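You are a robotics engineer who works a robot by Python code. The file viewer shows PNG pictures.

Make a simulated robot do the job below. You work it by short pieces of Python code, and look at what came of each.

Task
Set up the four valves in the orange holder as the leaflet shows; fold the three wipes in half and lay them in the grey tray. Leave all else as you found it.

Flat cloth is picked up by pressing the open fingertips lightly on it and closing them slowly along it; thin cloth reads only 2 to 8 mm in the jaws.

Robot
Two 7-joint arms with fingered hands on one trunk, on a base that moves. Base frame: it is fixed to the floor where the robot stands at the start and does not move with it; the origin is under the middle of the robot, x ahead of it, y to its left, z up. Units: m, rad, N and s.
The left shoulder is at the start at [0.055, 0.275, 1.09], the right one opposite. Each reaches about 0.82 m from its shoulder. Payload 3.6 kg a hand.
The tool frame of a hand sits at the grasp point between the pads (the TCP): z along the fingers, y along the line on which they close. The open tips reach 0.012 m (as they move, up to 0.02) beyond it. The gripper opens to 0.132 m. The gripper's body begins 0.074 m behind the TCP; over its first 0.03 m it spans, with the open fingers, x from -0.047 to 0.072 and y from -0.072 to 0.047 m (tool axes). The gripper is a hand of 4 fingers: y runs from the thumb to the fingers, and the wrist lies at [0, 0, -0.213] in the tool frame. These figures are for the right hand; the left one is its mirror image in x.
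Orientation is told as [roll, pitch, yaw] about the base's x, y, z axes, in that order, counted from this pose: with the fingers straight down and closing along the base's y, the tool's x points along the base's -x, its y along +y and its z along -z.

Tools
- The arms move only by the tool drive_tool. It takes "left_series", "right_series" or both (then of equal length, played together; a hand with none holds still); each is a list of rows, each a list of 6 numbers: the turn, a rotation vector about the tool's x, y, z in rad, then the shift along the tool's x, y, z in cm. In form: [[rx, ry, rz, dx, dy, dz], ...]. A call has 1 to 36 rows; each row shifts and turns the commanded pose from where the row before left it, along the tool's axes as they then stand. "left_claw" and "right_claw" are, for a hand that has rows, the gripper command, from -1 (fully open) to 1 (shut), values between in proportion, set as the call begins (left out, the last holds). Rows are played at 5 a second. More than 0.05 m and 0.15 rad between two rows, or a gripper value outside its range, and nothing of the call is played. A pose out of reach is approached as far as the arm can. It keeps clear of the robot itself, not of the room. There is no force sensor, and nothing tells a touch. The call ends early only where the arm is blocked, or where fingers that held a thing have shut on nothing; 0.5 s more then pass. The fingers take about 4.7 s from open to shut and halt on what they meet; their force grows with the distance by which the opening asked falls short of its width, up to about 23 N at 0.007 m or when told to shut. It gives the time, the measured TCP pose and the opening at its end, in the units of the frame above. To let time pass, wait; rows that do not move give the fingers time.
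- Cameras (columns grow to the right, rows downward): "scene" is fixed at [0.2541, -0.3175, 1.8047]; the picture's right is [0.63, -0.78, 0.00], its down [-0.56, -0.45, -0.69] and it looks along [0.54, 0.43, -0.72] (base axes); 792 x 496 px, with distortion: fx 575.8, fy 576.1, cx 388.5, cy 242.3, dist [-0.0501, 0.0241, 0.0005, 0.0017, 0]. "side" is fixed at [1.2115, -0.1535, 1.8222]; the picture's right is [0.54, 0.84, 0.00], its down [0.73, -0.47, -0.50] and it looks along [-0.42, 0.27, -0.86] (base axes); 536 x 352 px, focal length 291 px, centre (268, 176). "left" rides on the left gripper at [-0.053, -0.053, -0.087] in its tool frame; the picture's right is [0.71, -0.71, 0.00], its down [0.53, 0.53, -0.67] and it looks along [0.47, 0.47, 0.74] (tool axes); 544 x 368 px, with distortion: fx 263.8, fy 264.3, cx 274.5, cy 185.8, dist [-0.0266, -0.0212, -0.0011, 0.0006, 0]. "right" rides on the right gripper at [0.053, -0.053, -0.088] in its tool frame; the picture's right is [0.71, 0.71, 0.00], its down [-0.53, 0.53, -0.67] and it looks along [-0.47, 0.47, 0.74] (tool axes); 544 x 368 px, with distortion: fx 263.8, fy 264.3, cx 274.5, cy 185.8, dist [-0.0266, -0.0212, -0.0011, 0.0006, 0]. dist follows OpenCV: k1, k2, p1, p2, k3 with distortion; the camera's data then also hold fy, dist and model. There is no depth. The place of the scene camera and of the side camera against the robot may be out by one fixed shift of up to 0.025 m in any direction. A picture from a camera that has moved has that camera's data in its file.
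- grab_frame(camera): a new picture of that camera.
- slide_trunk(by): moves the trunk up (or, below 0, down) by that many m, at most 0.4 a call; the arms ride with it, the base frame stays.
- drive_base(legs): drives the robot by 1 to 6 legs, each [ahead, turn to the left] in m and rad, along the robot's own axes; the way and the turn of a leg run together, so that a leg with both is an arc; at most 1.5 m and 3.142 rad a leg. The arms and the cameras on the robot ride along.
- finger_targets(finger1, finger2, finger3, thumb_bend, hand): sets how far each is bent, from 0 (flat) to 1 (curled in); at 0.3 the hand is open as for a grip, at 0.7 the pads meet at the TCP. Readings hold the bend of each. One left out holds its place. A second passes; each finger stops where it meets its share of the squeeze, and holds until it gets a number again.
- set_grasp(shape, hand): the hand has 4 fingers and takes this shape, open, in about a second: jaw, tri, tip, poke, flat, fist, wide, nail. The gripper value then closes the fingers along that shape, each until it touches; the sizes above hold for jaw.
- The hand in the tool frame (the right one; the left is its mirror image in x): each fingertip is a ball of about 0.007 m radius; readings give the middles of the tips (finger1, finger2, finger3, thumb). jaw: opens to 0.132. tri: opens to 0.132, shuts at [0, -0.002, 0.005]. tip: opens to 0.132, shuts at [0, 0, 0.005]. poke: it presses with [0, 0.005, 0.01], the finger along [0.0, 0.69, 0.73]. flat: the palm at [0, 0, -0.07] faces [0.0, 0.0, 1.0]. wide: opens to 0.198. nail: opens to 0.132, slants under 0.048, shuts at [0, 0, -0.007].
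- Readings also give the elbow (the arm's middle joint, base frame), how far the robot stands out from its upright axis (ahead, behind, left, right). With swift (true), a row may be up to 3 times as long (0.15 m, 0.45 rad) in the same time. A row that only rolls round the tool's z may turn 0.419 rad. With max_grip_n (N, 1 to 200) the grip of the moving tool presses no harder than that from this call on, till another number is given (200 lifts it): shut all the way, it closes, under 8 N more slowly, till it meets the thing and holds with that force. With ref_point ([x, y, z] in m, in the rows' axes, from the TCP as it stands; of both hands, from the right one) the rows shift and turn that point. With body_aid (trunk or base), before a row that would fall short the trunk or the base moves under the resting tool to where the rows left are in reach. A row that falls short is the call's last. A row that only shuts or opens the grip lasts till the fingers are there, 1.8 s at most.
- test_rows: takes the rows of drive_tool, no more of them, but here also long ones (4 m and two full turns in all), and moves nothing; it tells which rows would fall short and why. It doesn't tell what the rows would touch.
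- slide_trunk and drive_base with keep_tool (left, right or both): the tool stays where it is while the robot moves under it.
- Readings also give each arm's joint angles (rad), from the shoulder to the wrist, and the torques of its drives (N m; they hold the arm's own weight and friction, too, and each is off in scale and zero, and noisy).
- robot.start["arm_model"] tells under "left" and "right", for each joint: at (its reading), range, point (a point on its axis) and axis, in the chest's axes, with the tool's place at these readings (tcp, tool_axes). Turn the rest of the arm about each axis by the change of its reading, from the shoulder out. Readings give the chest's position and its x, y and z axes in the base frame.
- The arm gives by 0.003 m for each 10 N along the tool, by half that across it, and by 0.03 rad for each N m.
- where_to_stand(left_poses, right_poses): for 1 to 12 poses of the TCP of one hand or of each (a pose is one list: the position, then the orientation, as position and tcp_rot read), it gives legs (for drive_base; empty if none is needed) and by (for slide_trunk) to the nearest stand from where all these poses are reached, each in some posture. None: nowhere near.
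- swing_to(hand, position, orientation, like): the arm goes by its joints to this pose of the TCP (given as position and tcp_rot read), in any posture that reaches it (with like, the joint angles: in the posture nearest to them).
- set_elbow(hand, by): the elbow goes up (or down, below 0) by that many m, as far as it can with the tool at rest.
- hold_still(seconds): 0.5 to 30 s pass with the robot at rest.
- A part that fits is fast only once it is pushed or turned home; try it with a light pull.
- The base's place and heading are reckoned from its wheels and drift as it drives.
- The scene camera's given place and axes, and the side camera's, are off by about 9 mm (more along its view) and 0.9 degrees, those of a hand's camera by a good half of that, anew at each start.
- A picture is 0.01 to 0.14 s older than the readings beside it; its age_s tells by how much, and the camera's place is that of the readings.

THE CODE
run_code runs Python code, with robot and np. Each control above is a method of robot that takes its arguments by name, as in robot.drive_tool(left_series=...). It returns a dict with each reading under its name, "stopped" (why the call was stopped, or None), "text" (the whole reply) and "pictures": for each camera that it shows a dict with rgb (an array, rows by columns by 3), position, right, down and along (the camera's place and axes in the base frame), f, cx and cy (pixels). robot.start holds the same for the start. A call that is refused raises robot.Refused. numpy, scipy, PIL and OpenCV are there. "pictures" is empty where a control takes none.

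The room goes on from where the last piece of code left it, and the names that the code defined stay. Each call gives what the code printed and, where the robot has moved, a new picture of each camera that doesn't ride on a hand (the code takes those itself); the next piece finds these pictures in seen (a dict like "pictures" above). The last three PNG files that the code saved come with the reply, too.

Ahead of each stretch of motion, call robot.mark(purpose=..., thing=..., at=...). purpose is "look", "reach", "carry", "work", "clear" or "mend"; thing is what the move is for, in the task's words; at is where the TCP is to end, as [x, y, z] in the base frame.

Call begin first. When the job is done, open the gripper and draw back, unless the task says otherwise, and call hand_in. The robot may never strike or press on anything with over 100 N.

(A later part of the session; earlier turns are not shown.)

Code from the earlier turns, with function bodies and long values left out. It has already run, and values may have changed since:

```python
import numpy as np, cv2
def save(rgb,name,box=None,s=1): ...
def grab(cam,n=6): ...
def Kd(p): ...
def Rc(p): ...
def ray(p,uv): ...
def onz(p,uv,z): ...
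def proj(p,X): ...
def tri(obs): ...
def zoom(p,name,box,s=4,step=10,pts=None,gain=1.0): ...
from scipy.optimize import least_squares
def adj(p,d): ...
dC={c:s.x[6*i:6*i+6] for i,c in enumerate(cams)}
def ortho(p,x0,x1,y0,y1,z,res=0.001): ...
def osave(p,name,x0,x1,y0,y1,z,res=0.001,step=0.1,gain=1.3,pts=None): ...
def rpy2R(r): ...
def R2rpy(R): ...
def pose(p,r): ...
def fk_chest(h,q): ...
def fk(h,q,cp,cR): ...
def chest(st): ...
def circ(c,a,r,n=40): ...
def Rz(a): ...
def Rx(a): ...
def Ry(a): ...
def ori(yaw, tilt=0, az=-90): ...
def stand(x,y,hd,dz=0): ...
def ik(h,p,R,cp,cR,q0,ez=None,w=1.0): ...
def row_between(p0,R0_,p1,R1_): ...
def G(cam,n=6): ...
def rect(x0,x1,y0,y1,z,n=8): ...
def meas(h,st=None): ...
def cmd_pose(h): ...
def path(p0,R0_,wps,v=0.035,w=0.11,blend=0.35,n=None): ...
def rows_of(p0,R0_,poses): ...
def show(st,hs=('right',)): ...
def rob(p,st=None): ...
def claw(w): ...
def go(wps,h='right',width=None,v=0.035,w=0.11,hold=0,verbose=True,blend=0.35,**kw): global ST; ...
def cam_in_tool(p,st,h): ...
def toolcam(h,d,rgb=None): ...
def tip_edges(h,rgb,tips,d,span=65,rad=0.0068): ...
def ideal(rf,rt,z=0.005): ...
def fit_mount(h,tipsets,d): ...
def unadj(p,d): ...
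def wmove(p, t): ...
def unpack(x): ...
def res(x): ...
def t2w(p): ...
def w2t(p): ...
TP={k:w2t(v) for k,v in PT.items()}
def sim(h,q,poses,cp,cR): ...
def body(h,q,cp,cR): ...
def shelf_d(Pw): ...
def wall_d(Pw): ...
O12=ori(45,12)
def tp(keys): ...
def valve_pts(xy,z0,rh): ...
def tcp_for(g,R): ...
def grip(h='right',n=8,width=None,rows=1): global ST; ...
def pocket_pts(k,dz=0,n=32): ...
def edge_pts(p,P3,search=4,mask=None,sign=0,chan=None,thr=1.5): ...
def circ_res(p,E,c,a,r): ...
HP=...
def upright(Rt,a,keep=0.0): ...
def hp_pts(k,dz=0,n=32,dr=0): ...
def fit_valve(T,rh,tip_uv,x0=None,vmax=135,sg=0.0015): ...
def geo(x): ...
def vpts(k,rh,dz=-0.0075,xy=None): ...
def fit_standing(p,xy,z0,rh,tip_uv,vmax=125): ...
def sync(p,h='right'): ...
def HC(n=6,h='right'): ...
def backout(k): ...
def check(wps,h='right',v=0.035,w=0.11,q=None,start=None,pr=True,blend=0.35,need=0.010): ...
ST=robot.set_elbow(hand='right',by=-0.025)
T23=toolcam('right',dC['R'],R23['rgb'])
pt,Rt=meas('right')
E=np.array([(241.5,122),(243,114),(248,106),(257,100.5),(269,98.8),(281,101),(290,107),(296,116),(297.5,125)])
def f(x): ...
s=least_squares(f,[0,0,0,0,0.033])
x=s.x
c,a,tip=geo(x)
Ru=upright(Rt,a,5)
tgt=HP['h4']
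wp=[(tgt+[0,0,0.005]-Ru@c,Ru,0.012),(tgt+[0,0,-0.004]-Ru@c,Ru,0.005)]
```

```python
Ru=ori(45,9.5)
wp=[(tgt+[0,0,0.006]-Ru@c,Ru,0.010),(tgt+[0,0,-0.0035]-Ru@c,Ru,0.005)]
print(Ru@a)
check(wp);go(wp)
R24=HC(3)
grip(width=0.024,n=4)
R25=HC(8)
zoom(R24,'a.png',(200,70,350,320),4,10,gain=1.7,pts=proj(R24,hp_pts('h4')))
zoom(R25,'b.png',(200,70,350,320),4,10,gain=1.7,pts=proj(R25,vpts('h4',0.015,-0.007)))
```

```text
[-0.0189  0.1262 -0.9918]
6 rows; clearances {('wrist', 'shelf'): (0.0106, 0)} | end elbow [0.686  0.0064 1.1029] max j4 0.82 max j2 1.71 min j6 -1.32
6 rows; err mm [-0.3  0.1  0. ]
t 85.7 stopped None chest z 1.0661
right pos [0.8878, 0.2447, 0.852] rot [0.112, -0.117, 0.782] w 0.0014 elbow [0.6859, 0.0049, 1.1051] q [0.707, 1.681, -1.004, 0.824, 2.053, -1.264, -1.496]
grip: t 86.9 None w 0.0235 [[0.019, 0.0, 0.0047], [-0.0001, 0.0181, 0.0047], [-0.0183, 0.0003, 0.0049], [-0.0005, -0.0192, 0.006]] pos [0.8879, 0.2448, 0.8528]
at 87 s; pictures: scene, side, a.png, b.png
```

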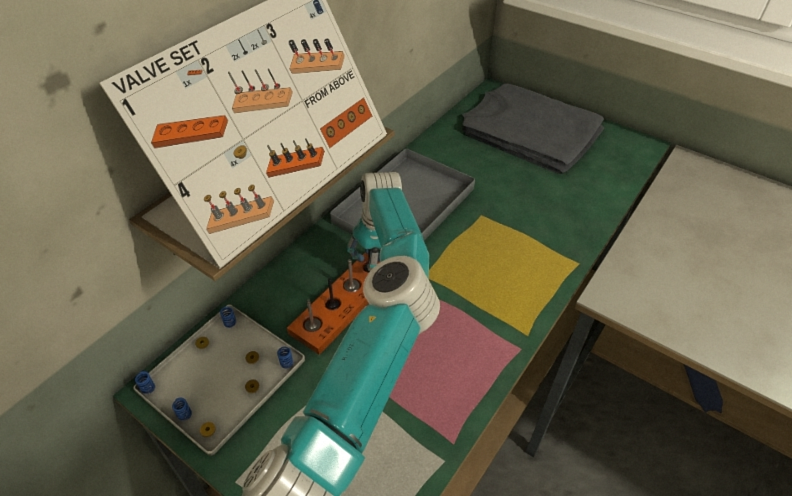

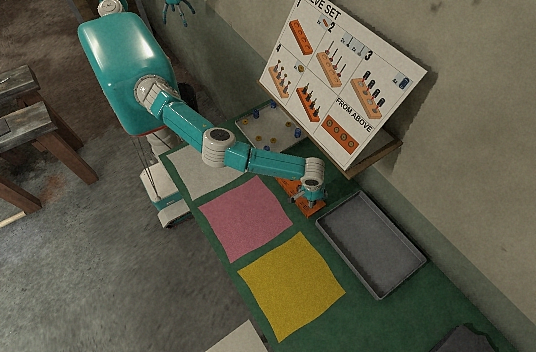

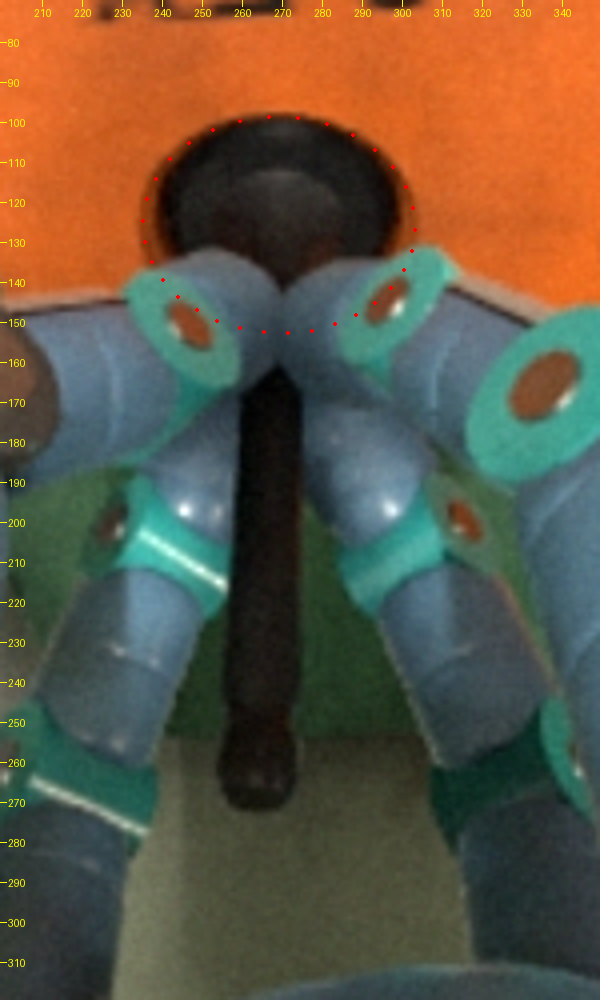

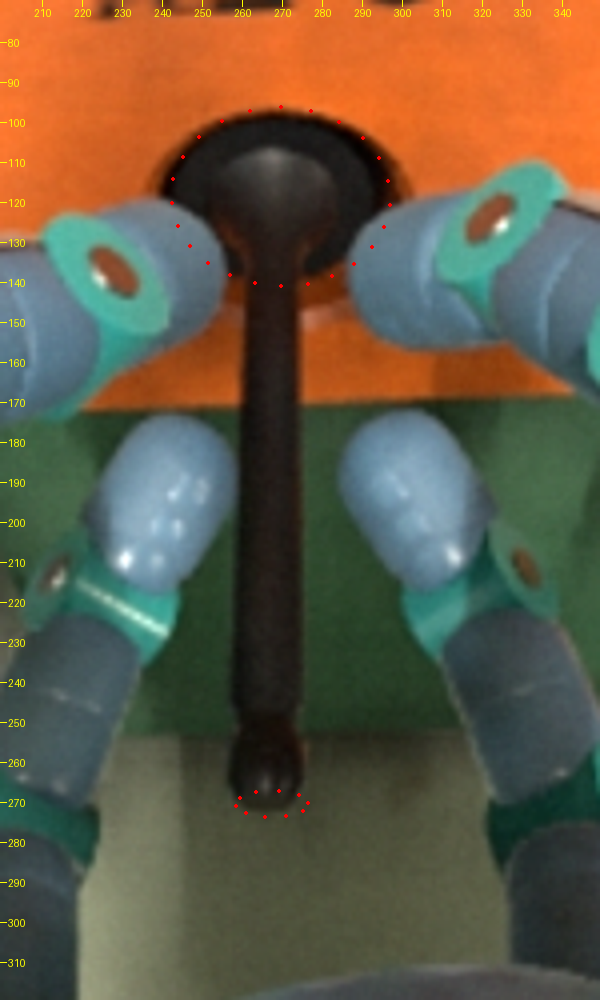

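```python
O10=ori(45,10)
w1=backout('h4');check(w1)
robot.mark(purpose='clear',thing='black valve',at=[0.882,0.183,0.872]);go(w1,width=0.048)
gp=TP['Pc'][:2]+[-0.001,-0.001]
robot.mark(purpose='reach',thing='spring',at=[float(gp[0]),float(gp[1]),0.83])
ST=robot.set_elbow(hand='right',by=float(1.03-ST['right_elbow'][2]));show(ST)
w2=[([0.64,0.178,0.872],O10,0.04),([gp[0],gp[1]-0.004,0.862],O10,0.025)]
check(w2);go(w2)
R26=HC(6)
def spr_pts(xy,z0,n=20): return np.vstack([circ([*xy,z0+0.001],[0,0,1],0.0128,n),circ([*xy,z0+0.0385],[0,0,1],0.0128,n)])
zoom(R26,'a.png',(170,0,380,240),4.5,10,gain=1.7,pts=proj(R26,spr_pts(gp,0.798)))
```

```text
6 rows; clearances {('wrist', 'shelf'): (0.0237, 0)} | end elbow [ 0.6816 -0.0443  1.1591] max j4 1.09 max j2 1.93 min j6 -1.26
6 rows; err mm [-0.1 -0.4 -0.2]
t 88.6 stopped None chest z 1.0661
right pos [0.882, 0.1826, 0.8718] rot [0.113, -0.112, 0.78] w 0.0471 elbow [0.6808, -0.0448, 1.1608] q [0.48, 1.934, -1.045, 1.089, 2.327, -1.122, -1.552]
t 91.7 stopped None chest z 1.0651
right pos [0.8779, 0.185, 0.8695] rot [0.117, -0.101, 0.803] w 0.0474 elbow [0.694, -0.069, 1.103] q [-0.321, 1.691, 0.187, 1.042, 1.885, -1.358, -1.429]
12 rows; clearances {} | end elbow [ 0.6886 -0.0881  1.1314] max j4 2.11 max j2 1.73 min j6 -1.36
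12 rows; err mm [5.4 4.8 0.9]
t 94.5 stopped None chest z 1.0652
right pos [0.6112, 0.2245, 0.8629] rot [0.121, -0.131, 0.752] w 0.0474 elbow [0.6912, -0.0839, 1.0099] q [-0.188, 1.361, 0.407, 2.11, 1.4, -1.642, -0.372]
at 94 s; pictures: scene, side, a.png
```

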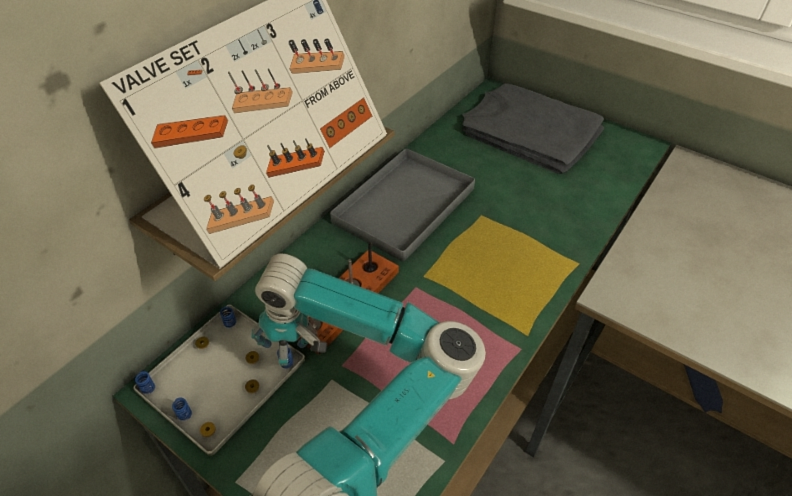

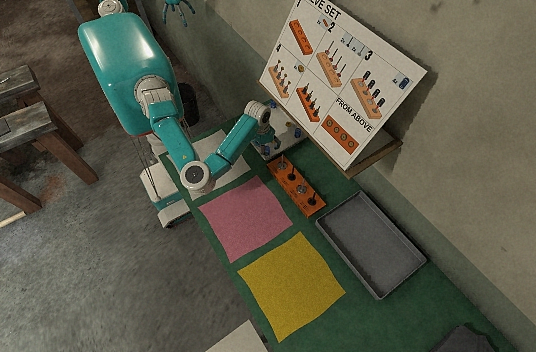

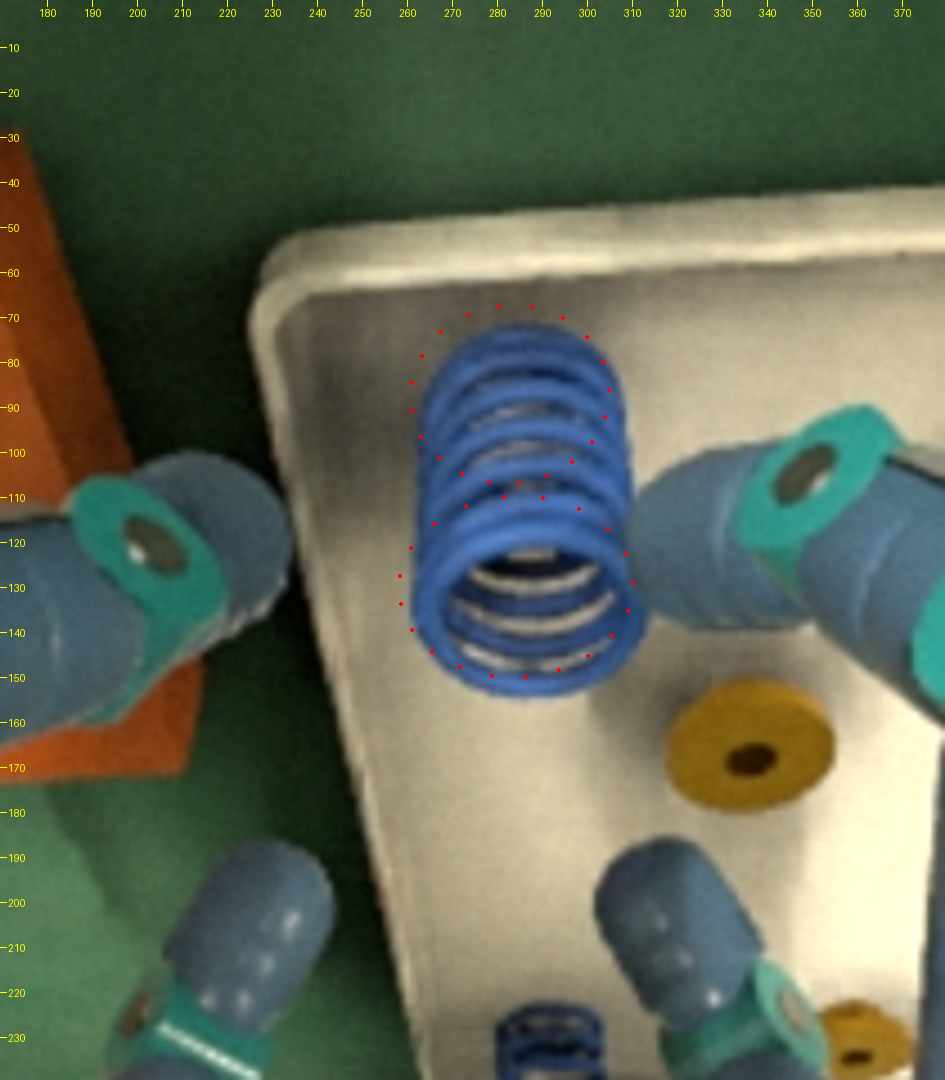

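```python
def go(wps,h='right',width=None,v=0.035,w=0.11,hold=0,verbose=True,blend=0.35,**kw):
    global ST
    HC(2,h)
    p,R=meas(h); poses=path(p,R,wps,v,w,blend); rows=rows_of(p,R,poses)+[[0.]*6]*hold
    a={h+'_series':rows}; a.update(kw)
    if width is not None: a[h+'_claw']=claw(width)
    ST=robot.drive_tool(**a); HC(3,h)
    if verbose:
        print(len(rows),'rows; t',ST['clock'],ST['stopped'],'err mm',np.round((meas(h)[0]-poses[-1][0])*1000,1),'pos',meas(h)[0],'w',ST[h+'_grip_width'],'elbow',ST[h+'_elbow'],'q',ST[h+'_joint angles'])
    return ST
c=onz(R26,(287.3,134.5),0.8365);print(c)
g=tcp_for([c[0],c[1],0.825],O10)
wp=[(g+[0,0,0.022],O10,0.012),(g,O10,0.012)]
check(wp);go(wp)
R27=HC(3)
grip(n=5)
R28=HC(6)
zoom(R27,'a.png',(190,70,360,260),4.5,10,gain=1.7,pts=proj(R27,spr_pts(c[:2],0.798)))
zoom(R28,'b.png',(190,70,360,260),4.5,10,gain=1.7,pts=proj(R28,spr_pts(c[:2],0.798)))
```

```text
[0.6041 0.2258 0.8365]
5 rows; clearances {('wrist', 'shelf'): (0.0286, 0)} | end elbow [ 0.6884 -0.0855  0.9962] max j4 2.11 max j2 1.36 min j6 -1.63
5 rows; t 95.9 None err mm [-0.2 -0.8 -0.4] pos [0.6039 0.2241 0.8296] w 0.0474 elbow [0.6878, -0.088, 0.996] q [-0.195, 1.321, 0.325, 2.117, 1.337, -1.578, -0.391]
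grip: t 97.8 None w 0.0173 [[0.0195, -0.0001, 0.0058], [0.0001, 0.0208, 0.0064], [-0.0165, 0.0002, 0.0044], [-0.0003, -0.0158, 0.006]] pos [0.6038, 0.2243, 0.8298]
at 98 s; pictures: scene, side, a.png, b.png
```

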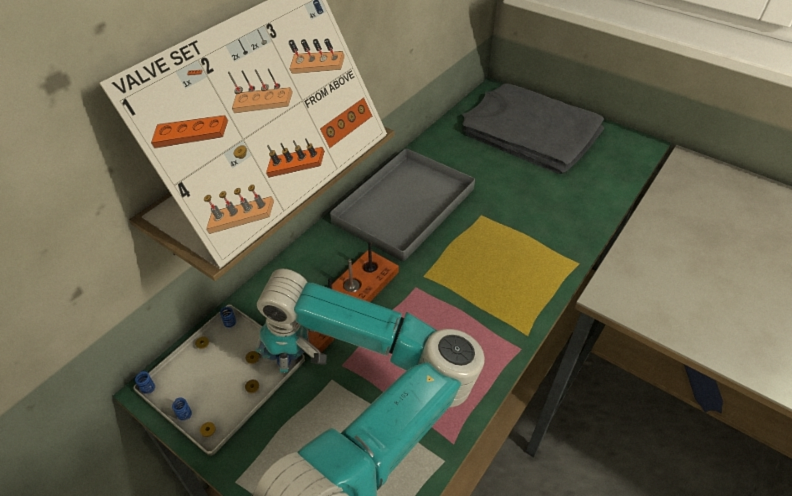

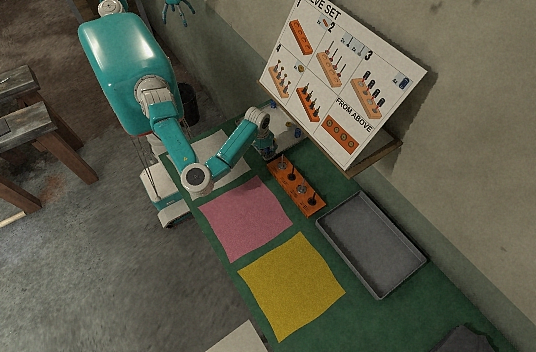

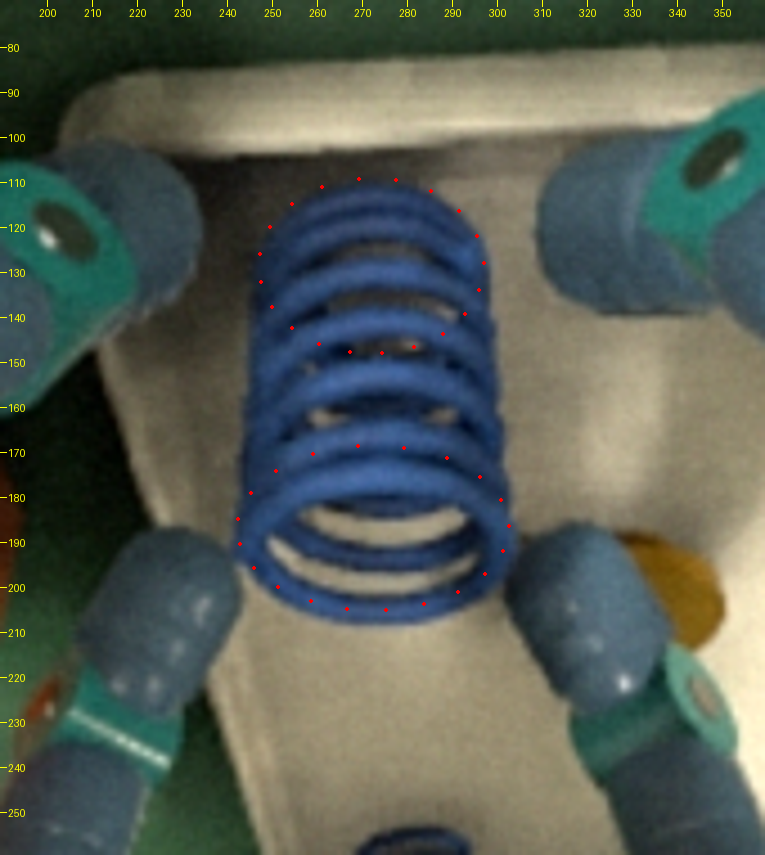

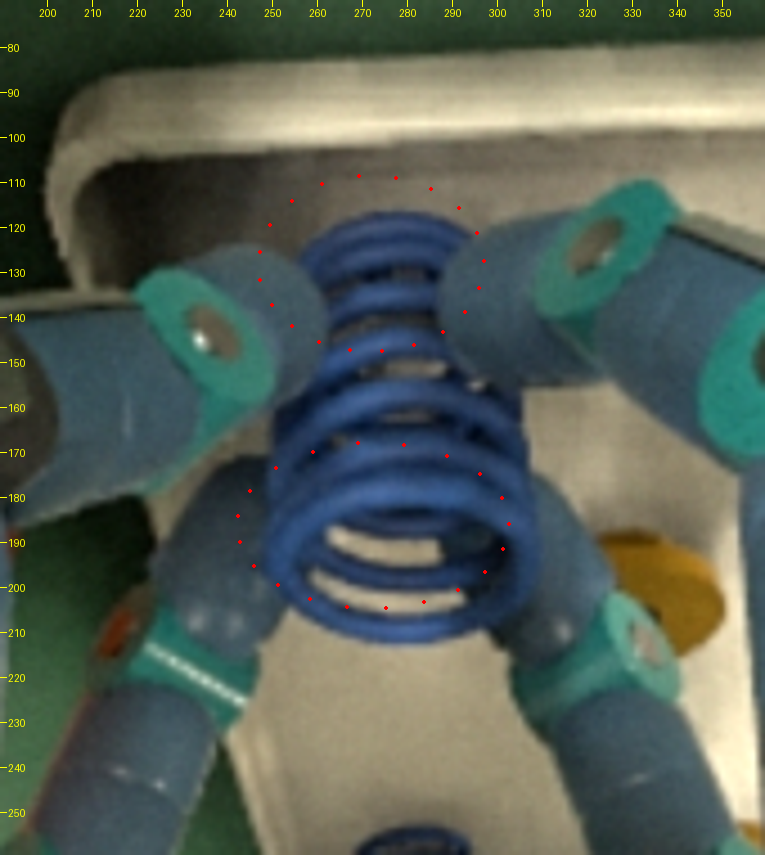

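```python
O14=ori(45,14)
TIP={k:HP[k]+[0,0,0.0782] for k in HP}
TIP['h1']=np.array([0.6962,0.2421,0.8935])
robot.mark(purpose='carry',thing='spring',at=[0.696,0.24,0.848])
pt,Rt=meas('right')
def over(k,z=0.94,dy=-0.009): return np.array([TIP[k][0],TIP[k][1]+dy,z])
wp=[(pt+[0,-0.002,0.025],O10,0.018),([0.645,0.205,0.925],O14),(over('h1'),O14,0.025)]
check(wp);go(wp)
R29=HC(8);T29=toolcam('right',dC['R'],R29['rgb'])
def tip_pts(ks=('h1','h2','h3','h4')): return np.vstack([circ(TIP[k],[0,0,1],0.0028,8) for k in ks])
zoom(R29,'a.png',(110,0,380,260),4.5,10,gain=1.6,pts=proj(R29,np.vstack([tip_pts(('h1','h2')),hp_pts('h1'),hp_pts('h2')])))
```

```text
10 rows; clearances {('wrist', 'shelf'): (0.0288, 9), ('neck', 'shelf'): (0.021, 9)} | end elbow [ 0.6947 -0.0862  1.0367] max j4 2.12 max j2 1.43 min j6 -1.74
10 rows; t 100.3 None err mm [0.2 0.2 0.4] pos [0.6964 0.2333 0.9404] w 0.0175 elbow [0.695, -0.0911, 1.05] q [-0.284, 1.463, 0.677, 1.819, 1.536, -1.676, -0.688]
at 100 s; pictures: scene, side, a.png
```

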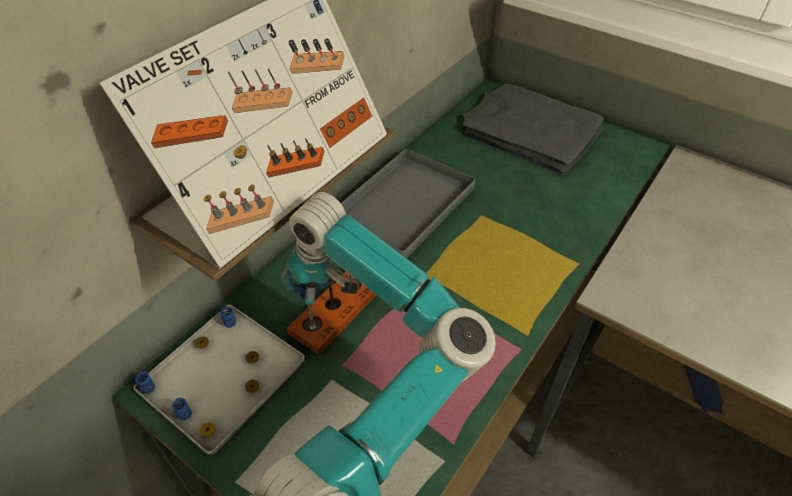

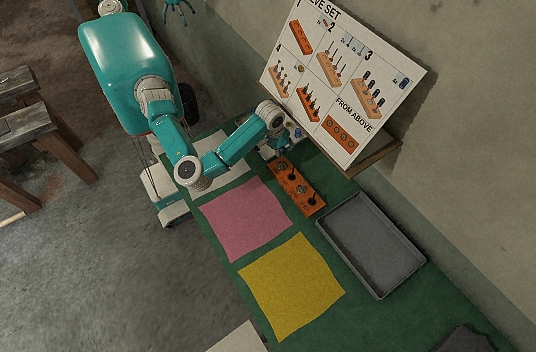

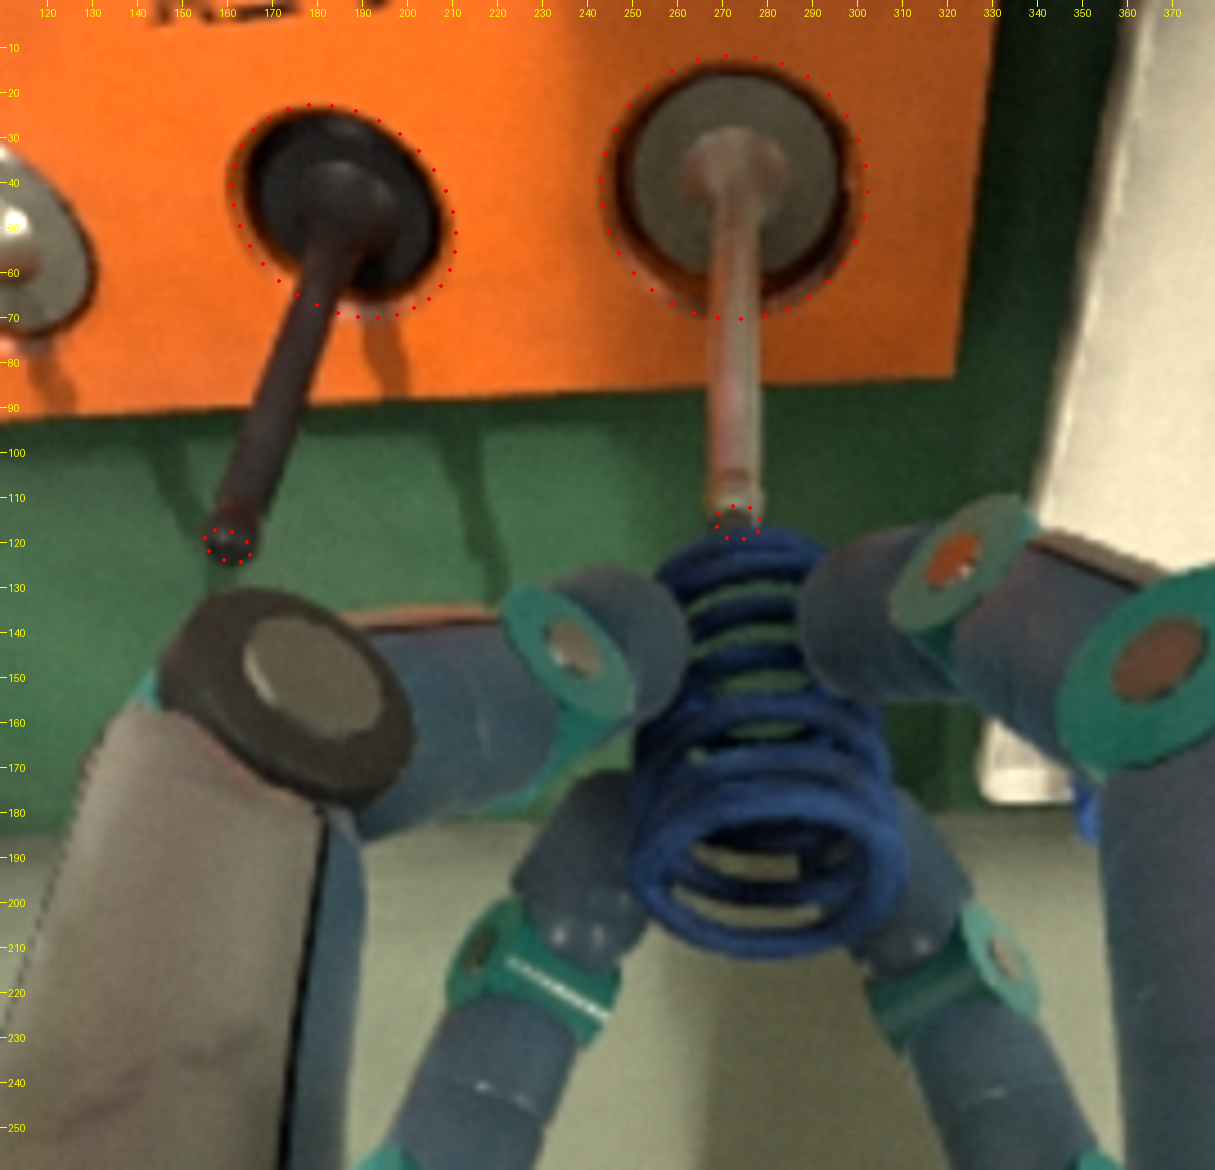

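```python
def ring_ext(T,c,a,R_=0.0113,r_=0.0017):
    P_=circ(c,a,R_,48); uv=proj(T,P_); rp=r_*264/((P_-T['position'])@T['along'])
    return np.array([(uv[:,0]-rp).min(),(uv[:,0]+rp).max(),(uv[:,1]-rp).min(),(uv[:,1]+rp).max()])
def fit_spring(T,top,bot,g0):
    def geo(x):
        a=np.array([x[2],x[3],1.]);a/=np.linalg.norm(a);g=np.array([x[0],x[1],0.005]);return g+a*x[4],a,g+a*(x[4]-0.0365)
    def f(x):
        b,a,t=geo(x); e=ring_ext(T,b,a)
        return np.r_[(ring_ext(T,t,a)-top)/0.8,((e[0]+e[1])/2-bot[0])/1.0,(e[2]-bot[1])/0.8,(x[:2]-g0)/0.0012,(x[4]-0.025)/0.002]
    s=least_squares(f,[0,0,0,0,0.025]); print('spring fit',s.x,round(s.cost,1)); return geo(s.x)
def tipmid(h='right'):
    t=np.array(ST[h+'_fingertips']); return np.array([(t[0,0]+t[2,0])/2,(t[1,1]+t[3,1])/2])
TC=toolcam('right',dC['R'])
print('standing check:');b,a,t_=fit_spring(TC,[242.3,303.5,172.5,208.5],(272.3,110),np.zeros(2));print(O10@a)
b,a,t_=fit_spring(TC,[250,311,176,212.5],(276.5,116.5),tipmid())
pt,Rt=meas('right');print('bottom',pt+Rt@b,'axis',Rt@a)
def thread_spring(k,b,a,t_):
    pt,Rt=meas('right'); mid=(b+t_)/2; xy=TIP[k][:2]; zt=TIP[k][2]
    Ra=O14; Rb=ori(45,12); Rc_=ori(45,9)
    wp=[(np.r_[xy,zt+0.006]-Ra@b,Ra,0.008),(np.r_[xy,zt-0.004]-Ra@b,Ra,0.008),(np.r_[xy,zt-0.012]-Rb@mid,Rb,0.012),(np.r_[xy,zt-0.073]-Rc_@b,Rc_,0.012)]
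    print('final axis',Rc_@a); check(wp); go(wp)
thread_spring('h1',b,a,t_)
R30=HC(3)
grip(width=0.046,n=5)
R31=HC(6)
zoom(R30,'a.png',(190,70,360,300),4,10,gain=1.7,pts=proj(R30,tip_pts(['h1'])))
zoom(R31,'b.png',(190,70,360,300),4,10,gain=1.7,pts=proj(R31,np.vstack([tip_pts(['h1']),spr_pts(TIP['h1'][:2],TIP['h1'][2]-0.081)])))
```

```text
standing check:
spring fit [-0.0009  0.0008  0.1747 -0.1819  0.0238] 0.9
[ 0.0049 -0.0725 -0.9974]
spring fit [-0.0003  0.0042  0.1192 -0.1702  0.0231] 4.0
bottom [0.6946 0.2386 0.9132] axis [ 0.0427  0.0435 -0.9981]
final axis [ 0.0353 -0.0447 -0.9984]
12 rows; clearances {('wrist', 'shelf'): (0.0187, 6), ('neck', 'shelf'): (0.0206, 1)} | end elbow [ 0.6944 -0.0824  1.0326] max j4 1.82 max j2 1.46 min j6 -1.67
12 rows; t 103.2 None err mm [-0.8  0.5 -0.2] pos [0.6973 0.2397 0.8478] w 0.0175 elbow [0.6939, -0.0829, 1.0301] q [-0.216, 1.429, 0.365, 1.78, 1.45, -1.524, -0.695]
grip: t 104.4 None w 0.0451 [[0.0297, 0.0003, 0.0053], [-0.0001, 0.0293, 0.0051], [-0.0288, -0.0001, 0.005], [0.0001, -0.0302, 0.0056]] pos [0.6971, 0.2396, 0.8481]
at 104 s; pictures: scene, side, a.png, b.png
```

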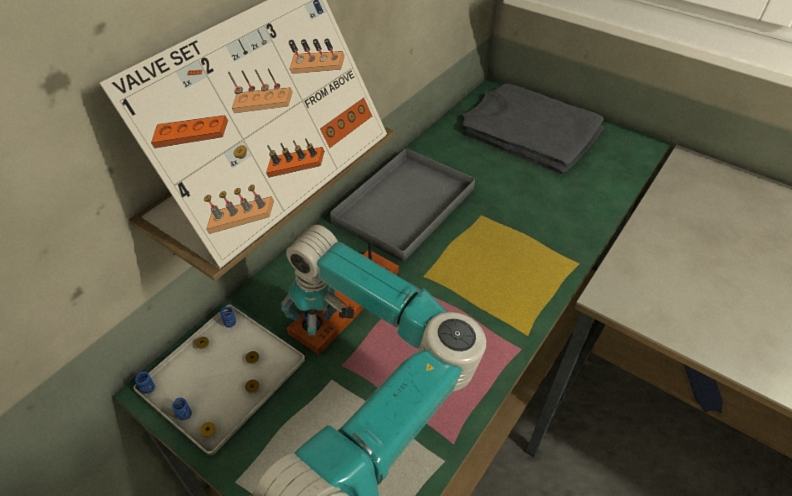

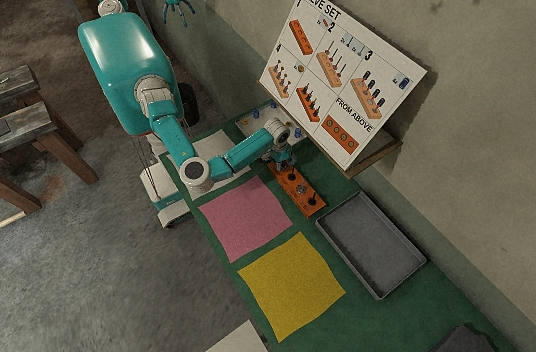

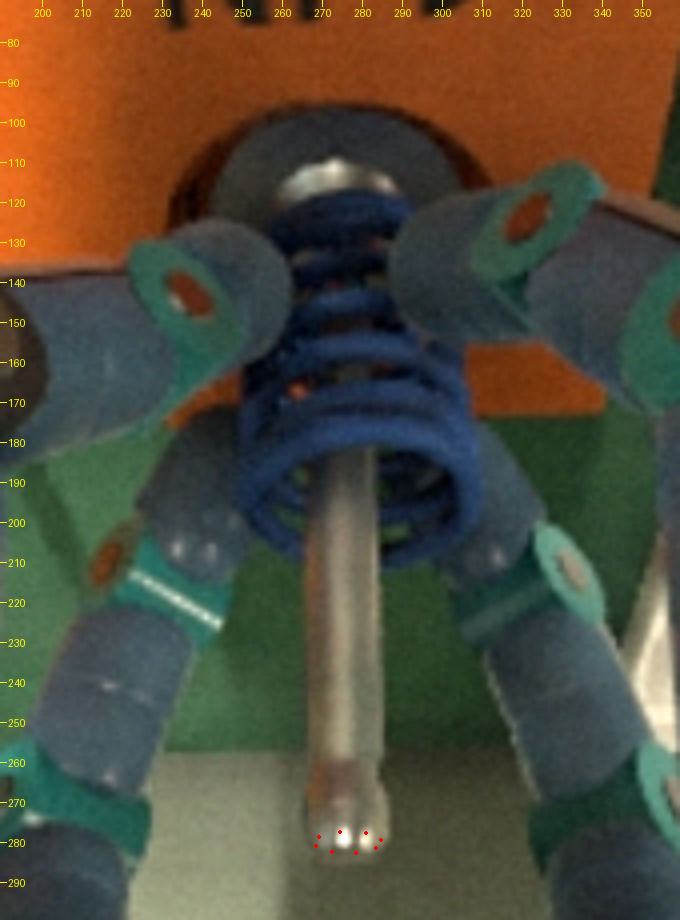

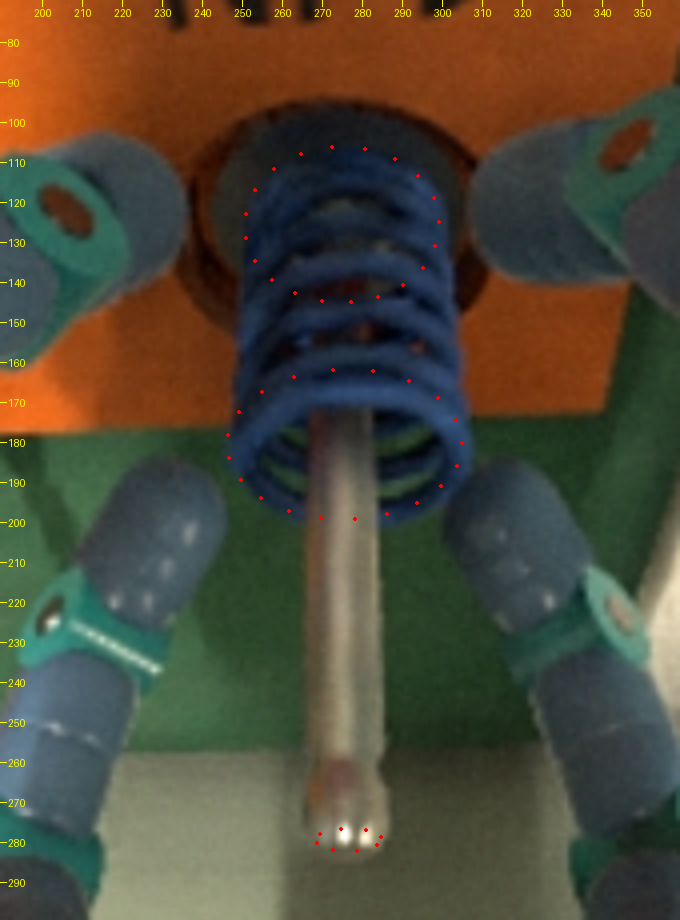

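```python
def spring_out(k):
    pt,Rt=meas('right'); return [(pt+[0.0,-0.002,0.02],O10,0.012),([pt[0]-0.006,0.183,0.876],O12,0.025)]
w1=spring_out('h1')
gp=TP['Pd'][:2]+[-0.0015,-0.002]
w2=[([0.62,0.19,0.872],O12),([0.60,0.26,0.856],O14,0.03),([gp[0],gp[1]-0.004,0.855],O14,0.03)]
q,e=check(w1);check(w2,q=q,start=e)
robot.mark(purpose='clear',thing='spring',at=[0.69,0.183,0.876]);go(w1,width=0.05)
robot.mark(purpose='reach',thing='spring',at=[float(gp[0]),float(gp[1]),0.83]);check(w2);go(w2)
R32=HC(6)
zoom(R32,'a.png',(170,40,380,260),4.5,10,gain=1.9,pts=proj(R32,spr_pts(gp,0.7995)))
```

```text
6 rows; clearances {('wrist', 'shelf'): (0.0272, 1)} | end elbow [ 0.685  -0.1414  1.012 ] max j4 1.97 max j2 1.44 min j6 -1.63
12 rows; clearances {('wrist', 'shelf'): (0.0151, 6), ('fore', 'shelf'): (0.0218, 8)} | end elbow [0.6655 0.0555 1.0072] max j4 2.15 max j2 1.49 min j6 -1.63
6 rows; t 106.0 None err mm [ 0.  0. -0.] pos [0.6914 0.183  0.876 ] w 0.049 elbow [0.685, -0.1399, 1.011] q [-0.469, 1.29, 0.74, 1.967, 1.445, -1.644, -0.705]
12 rows; clearances {('wrist', 'shelf'): (0.0151, 6), ('fore', 'shelf'): (0.0221, 8)} | end elbow [0.665  0.0557 1.0055] max j4 2.15 max j2 1.48 min j6 -1.64
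12 rows; t 108.6 None err mm [-0.   0.3  1.1] pos [0.5982 0.3835 0.8561] w 0.049 elbow [0.6658, 0.055, 1.0078] q [0.592, 1.283, -0.304, 1.658, 1.285, -1.557, -0.457]
at 109 s; pictures: scene, side, a.png
```

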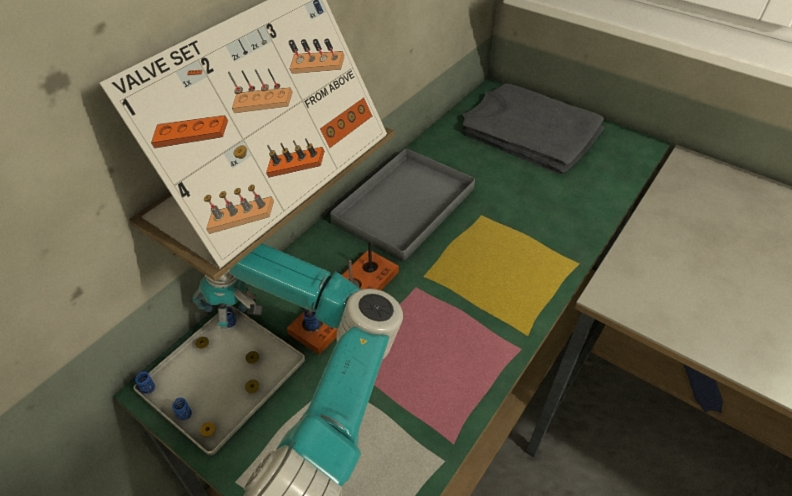

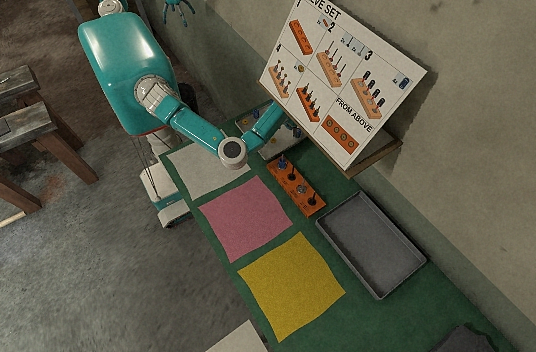

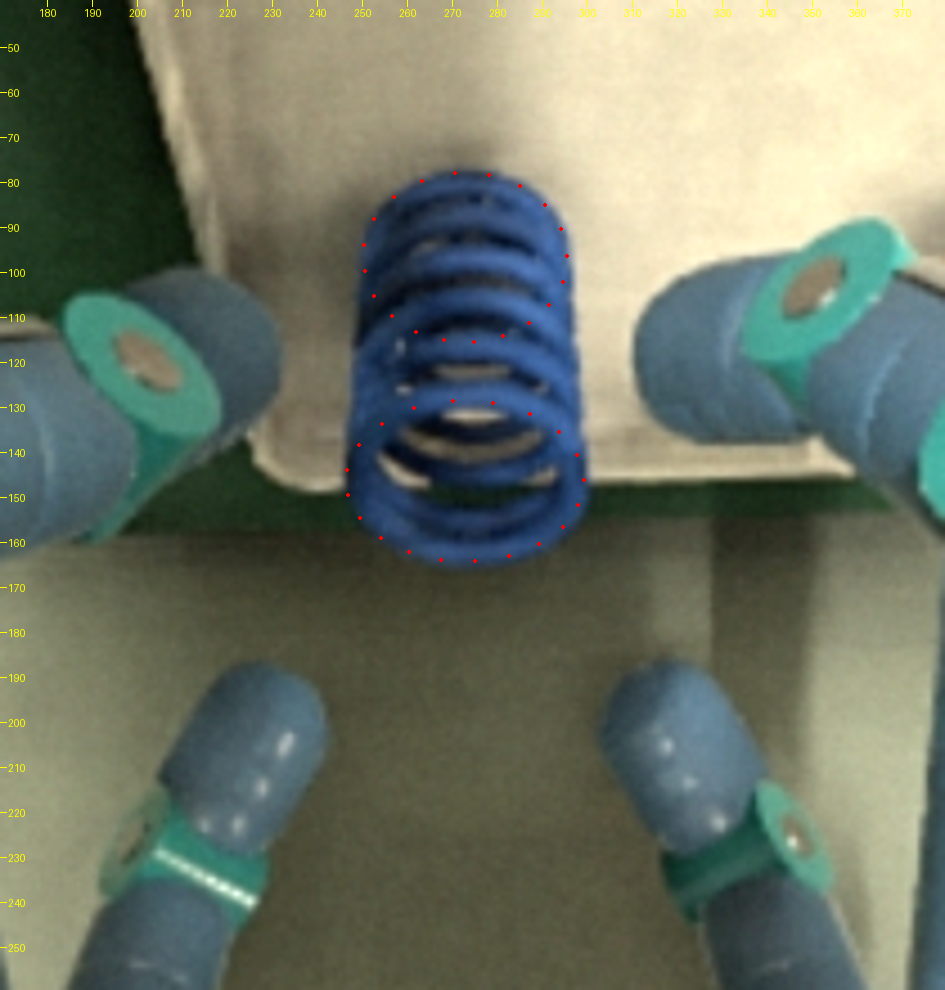

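```python
g=tcp_for([gp[0]-0.0003,gp[1]+0.0003,0.8265],O12)
wp=[(g+[0,0,0.016],O12,0.012),(g,O12,0.012)]
check(wp);go(wp)
grip(n=5)
robot.mark(purpose='carry',thing='spring',at=[0.761,0.242,0.848])
pt,Rt=meas('right')
wp=[(pt+[0,-0.003,0.018],O14,0.012),([0.60,0.27,0.853],O14,0.035),([0.61,0.21,0.875],O14,0.035),([0.655,0.20,0.938],O14),([0.74,0.215,0.94],O14),(over('h2'),O14,0.025)]
check(wp);go(wp)
R33=HC(8)
zoom(R33,'a.png',(150,10,400,240),4.5,10,gain=1.6,pts=proj(R33,np.vstack([tip_pts(('h1','h2','h3')),hp_pts('h2')])))
```

```text
4 rows; clearances {('wrist', 'shelf'): (0.0185, 0), ('fore', 'shelf'): (0.0257, 0)} | end elbow [0.6596 0.0628 0.9959] max j4 1.64 max j2 1.27 min j6 -1.57
4 rows; t 109.9 None err mm [-0.2 -0.2 -0.3] pos [0.5977 0.3862 0.8311] w 0.049 elbow [0.6611, 0.061, 0.9958] q [0.595, 1.241, -0.34, 1.609, 1.262, -1.545, -0.469]
grip: t 111.6 None w 0.0214 [[0.0182, -0.0003, 0.0049], [0.0007, 0.019, 0.0043], [-0.0171, 0.0003, 0.0056], [0.0009, -0.0159, 0.0058]] pos [0.5979, 0.3861, 0.8312]
16 rows; clearances {('wrist', 'shelf'): (0.0176, 5), ('fore', 'shelf'): (0.0248, 4), ('neck', 'shelf'): (0.0214, 15)} | end elbow [ 0.6958 -0.0884  1.0744] max j4 2.13 max j2 1.54 min j6 -1.67
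16 rows; t 115.2 None err mm [-0.2  0.2  0.9] pos [0.7613 0.2358 0.9409] w 0.0214 elbow [0.6961, -0.086, 1.071] q [-0.307, 1.534, 0.639, 1.555, 1.578, -1.613, -0.904]
at 115 s; pictures: scene, side, a.png
```

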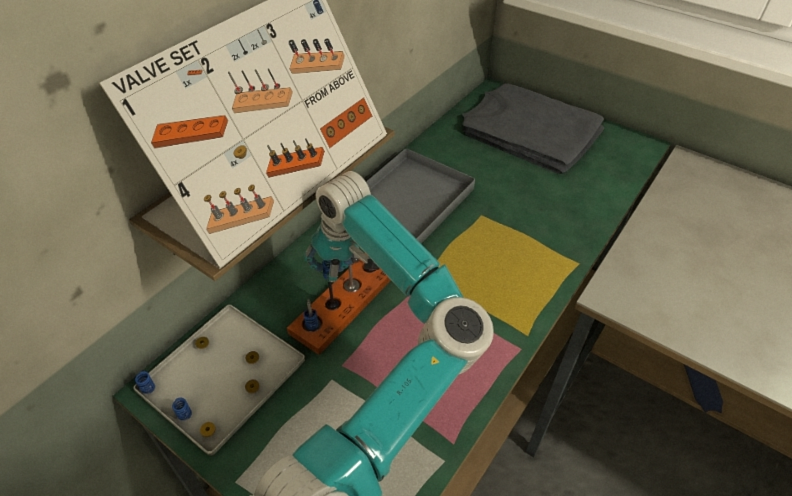

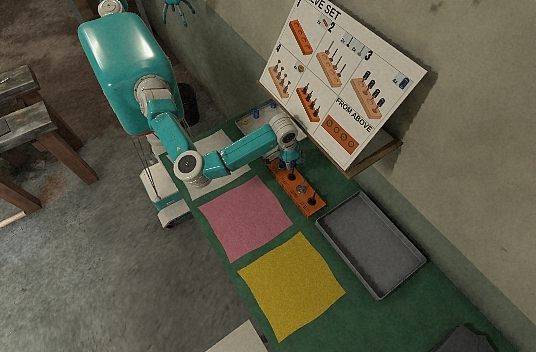

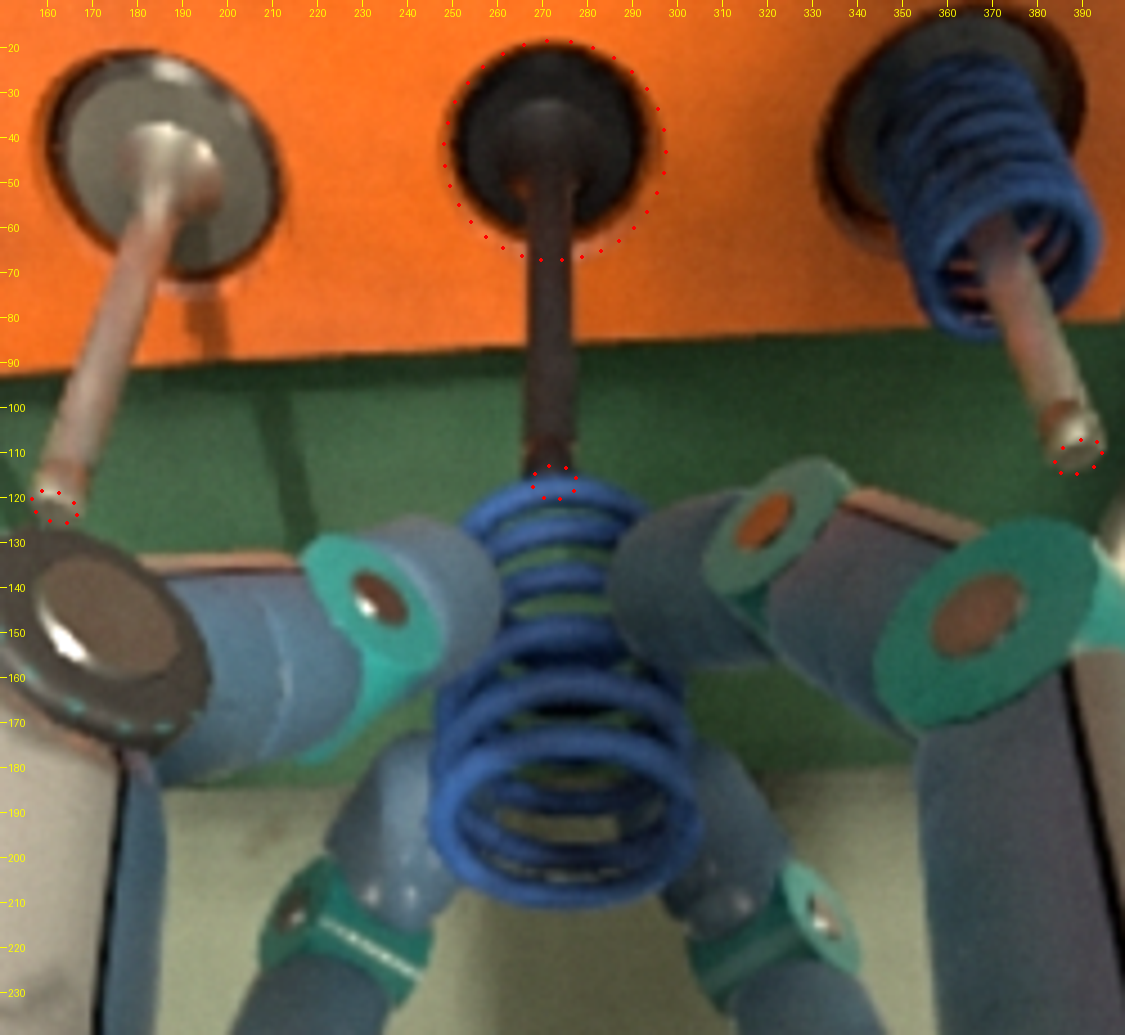

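```python
b,a,t_=fit_spring(TC,[244.5,306,175,211.5],(273,114.5),tipmid())
pt,Rt=meas('right');print('bottom',pt+Rt@b,'axis',Rt@a,TIP['h2'])
thread_spring('h2',b,a,t_)
grip(width=0.046,n=5)
R34=HC(6)
zoom(R34,'a.png',(190,70,360,300),4,10,gain=1.7,pts=proj(R34,np.vstack([tip_pts(['h2']),spr_pts(TIP['h2'][:2],TIP['h2'][2]-0.081)])))
```

```text
spring fit [-0.0012  0.0022  0.1376 -0.1697  0.0231] 2.6
bottom [0.7612 0.2399 0.9135] axis [ 0.0255  0.0238 -0.9994] [0.7615 0.2446 0.8945]
final axis [ 0.0222 -0.0568 -0.9981]
12 rows; clearances {('wrist', 'shelf'): (0.0144, 6), ('neck', 'shelf'): (0.0196, 1)} | end elbow [ 0.6959 -0.0723  1.051 ] max j4 1.56 max j2 1.54 min j6 -1.61
12 rows; t 117.8 None err mm [-0.   0.6 -0.1] pos [0.7616 0.2433 0.849 ] w 0.0216 elbow [0.6961, -0.073, 1.0521] q [-0.188, 1.504, 0.286, 1.52, 1.538, -1.45, -0.923]
grip: t 119.0 None w 0.0439 [[0.0287, -0.0006, 0.0059], [0.0003, 0.0294, 0.0051], [-0.0291, -0.0002, 0.006], [0.0003, -0.029, 0.0049]] pos [0.7609, 0.2433, 0.8491]
at 119 s; pictures: scene, side, a.png
```

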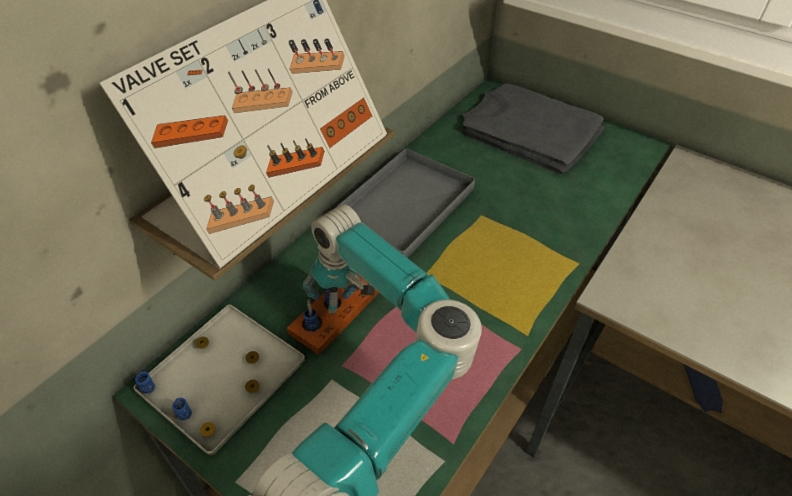

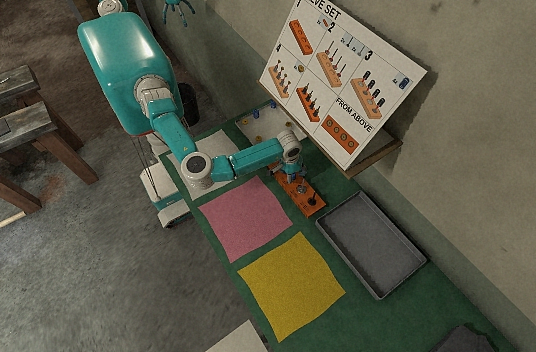

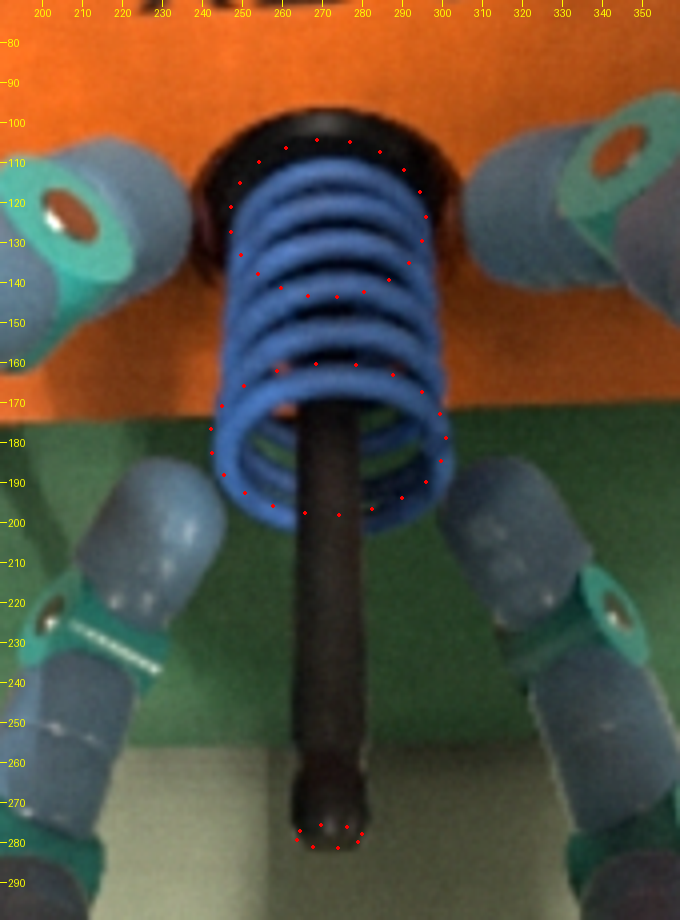

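```python
def elbow_to(z,tol=0.012):
    global ST
    if ST['right_elbow'][2]>z+tol:
        ST=robot.set_elbow(hand='right',by=float(z-ST['right_elbow'][2])); HC(4); print('elbow',ST['right_elbow'],ST['clock'])
w1=spring_out('h2')
gp=TP['Pa'][:2]+[0.0,-0.001]
w2=[([0.585,0.195,0.87],O12,0.04),([0.47,0.268,0.858],O12),([gp[0],gp[1]-0.003,0.857],O12,0.025)]
q,e=check(w1);check(w2,q=q,start=e)
robot.mark(purpose='clear',thing='spring',at=[0.755,0.183,0.876]);go(w1,width=0.05)
robot.mark(purpose='reach',thing='spring',at=[float(gp[0]),float(gp[1]),0.83]);check(w2);go(w2)
R35=HC(6)
zoom(R35,'a.png',(170,40,380,260),4.5,10,gain=1.7,pts=proj(R35,np.vstack([spr_pts(gp,0.7985),spr_pts(TP['Pb'][:2],0.7985)])))
```

```text
7 rows; clearances {('wrist', 'shelf'): (0.0227, 2)} | end elbow [ 0.6889 -0.1388  1.0352] max j4 1.73 max j2 1.51 min j6 -1.54
14 rows; clearances {('wrist', 'shelf'): (0.0169, 8)} | end elbow [0.6451 0.0931 1.0003] max j4 2.31 max j2 1.74 min j6 -1.71
7 rows; t 120.7 None err mm [0.4 0.2 0.3] pos [0.7552 0.1832 0.8763] w 0.0485 elbow [0.6891, -0.139, 1.0372] q [-0.539, 1.365, 0.75, 1.726, 1.503, -1.546, -0.911]
14 rows; clearances {('wrist', 'shelf'): (0.0169, 8)} | end elbow [0.6456 0.0935 1.0011] max j4 2.31 max j2 1.78 min j6 -1.71
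14 rows; t 124.2 None err mm [-0.1 -0.9 -1.4] pos [0.4072 0.2883 0.8556] w 0.0485 elbow [0.647, 0.0941, 1.0071] q [0.773, 1.215, -0.581, 2.276, 1.29, -1.691, 0.291]
at 124 s; pictures: scene, side, a.png
```

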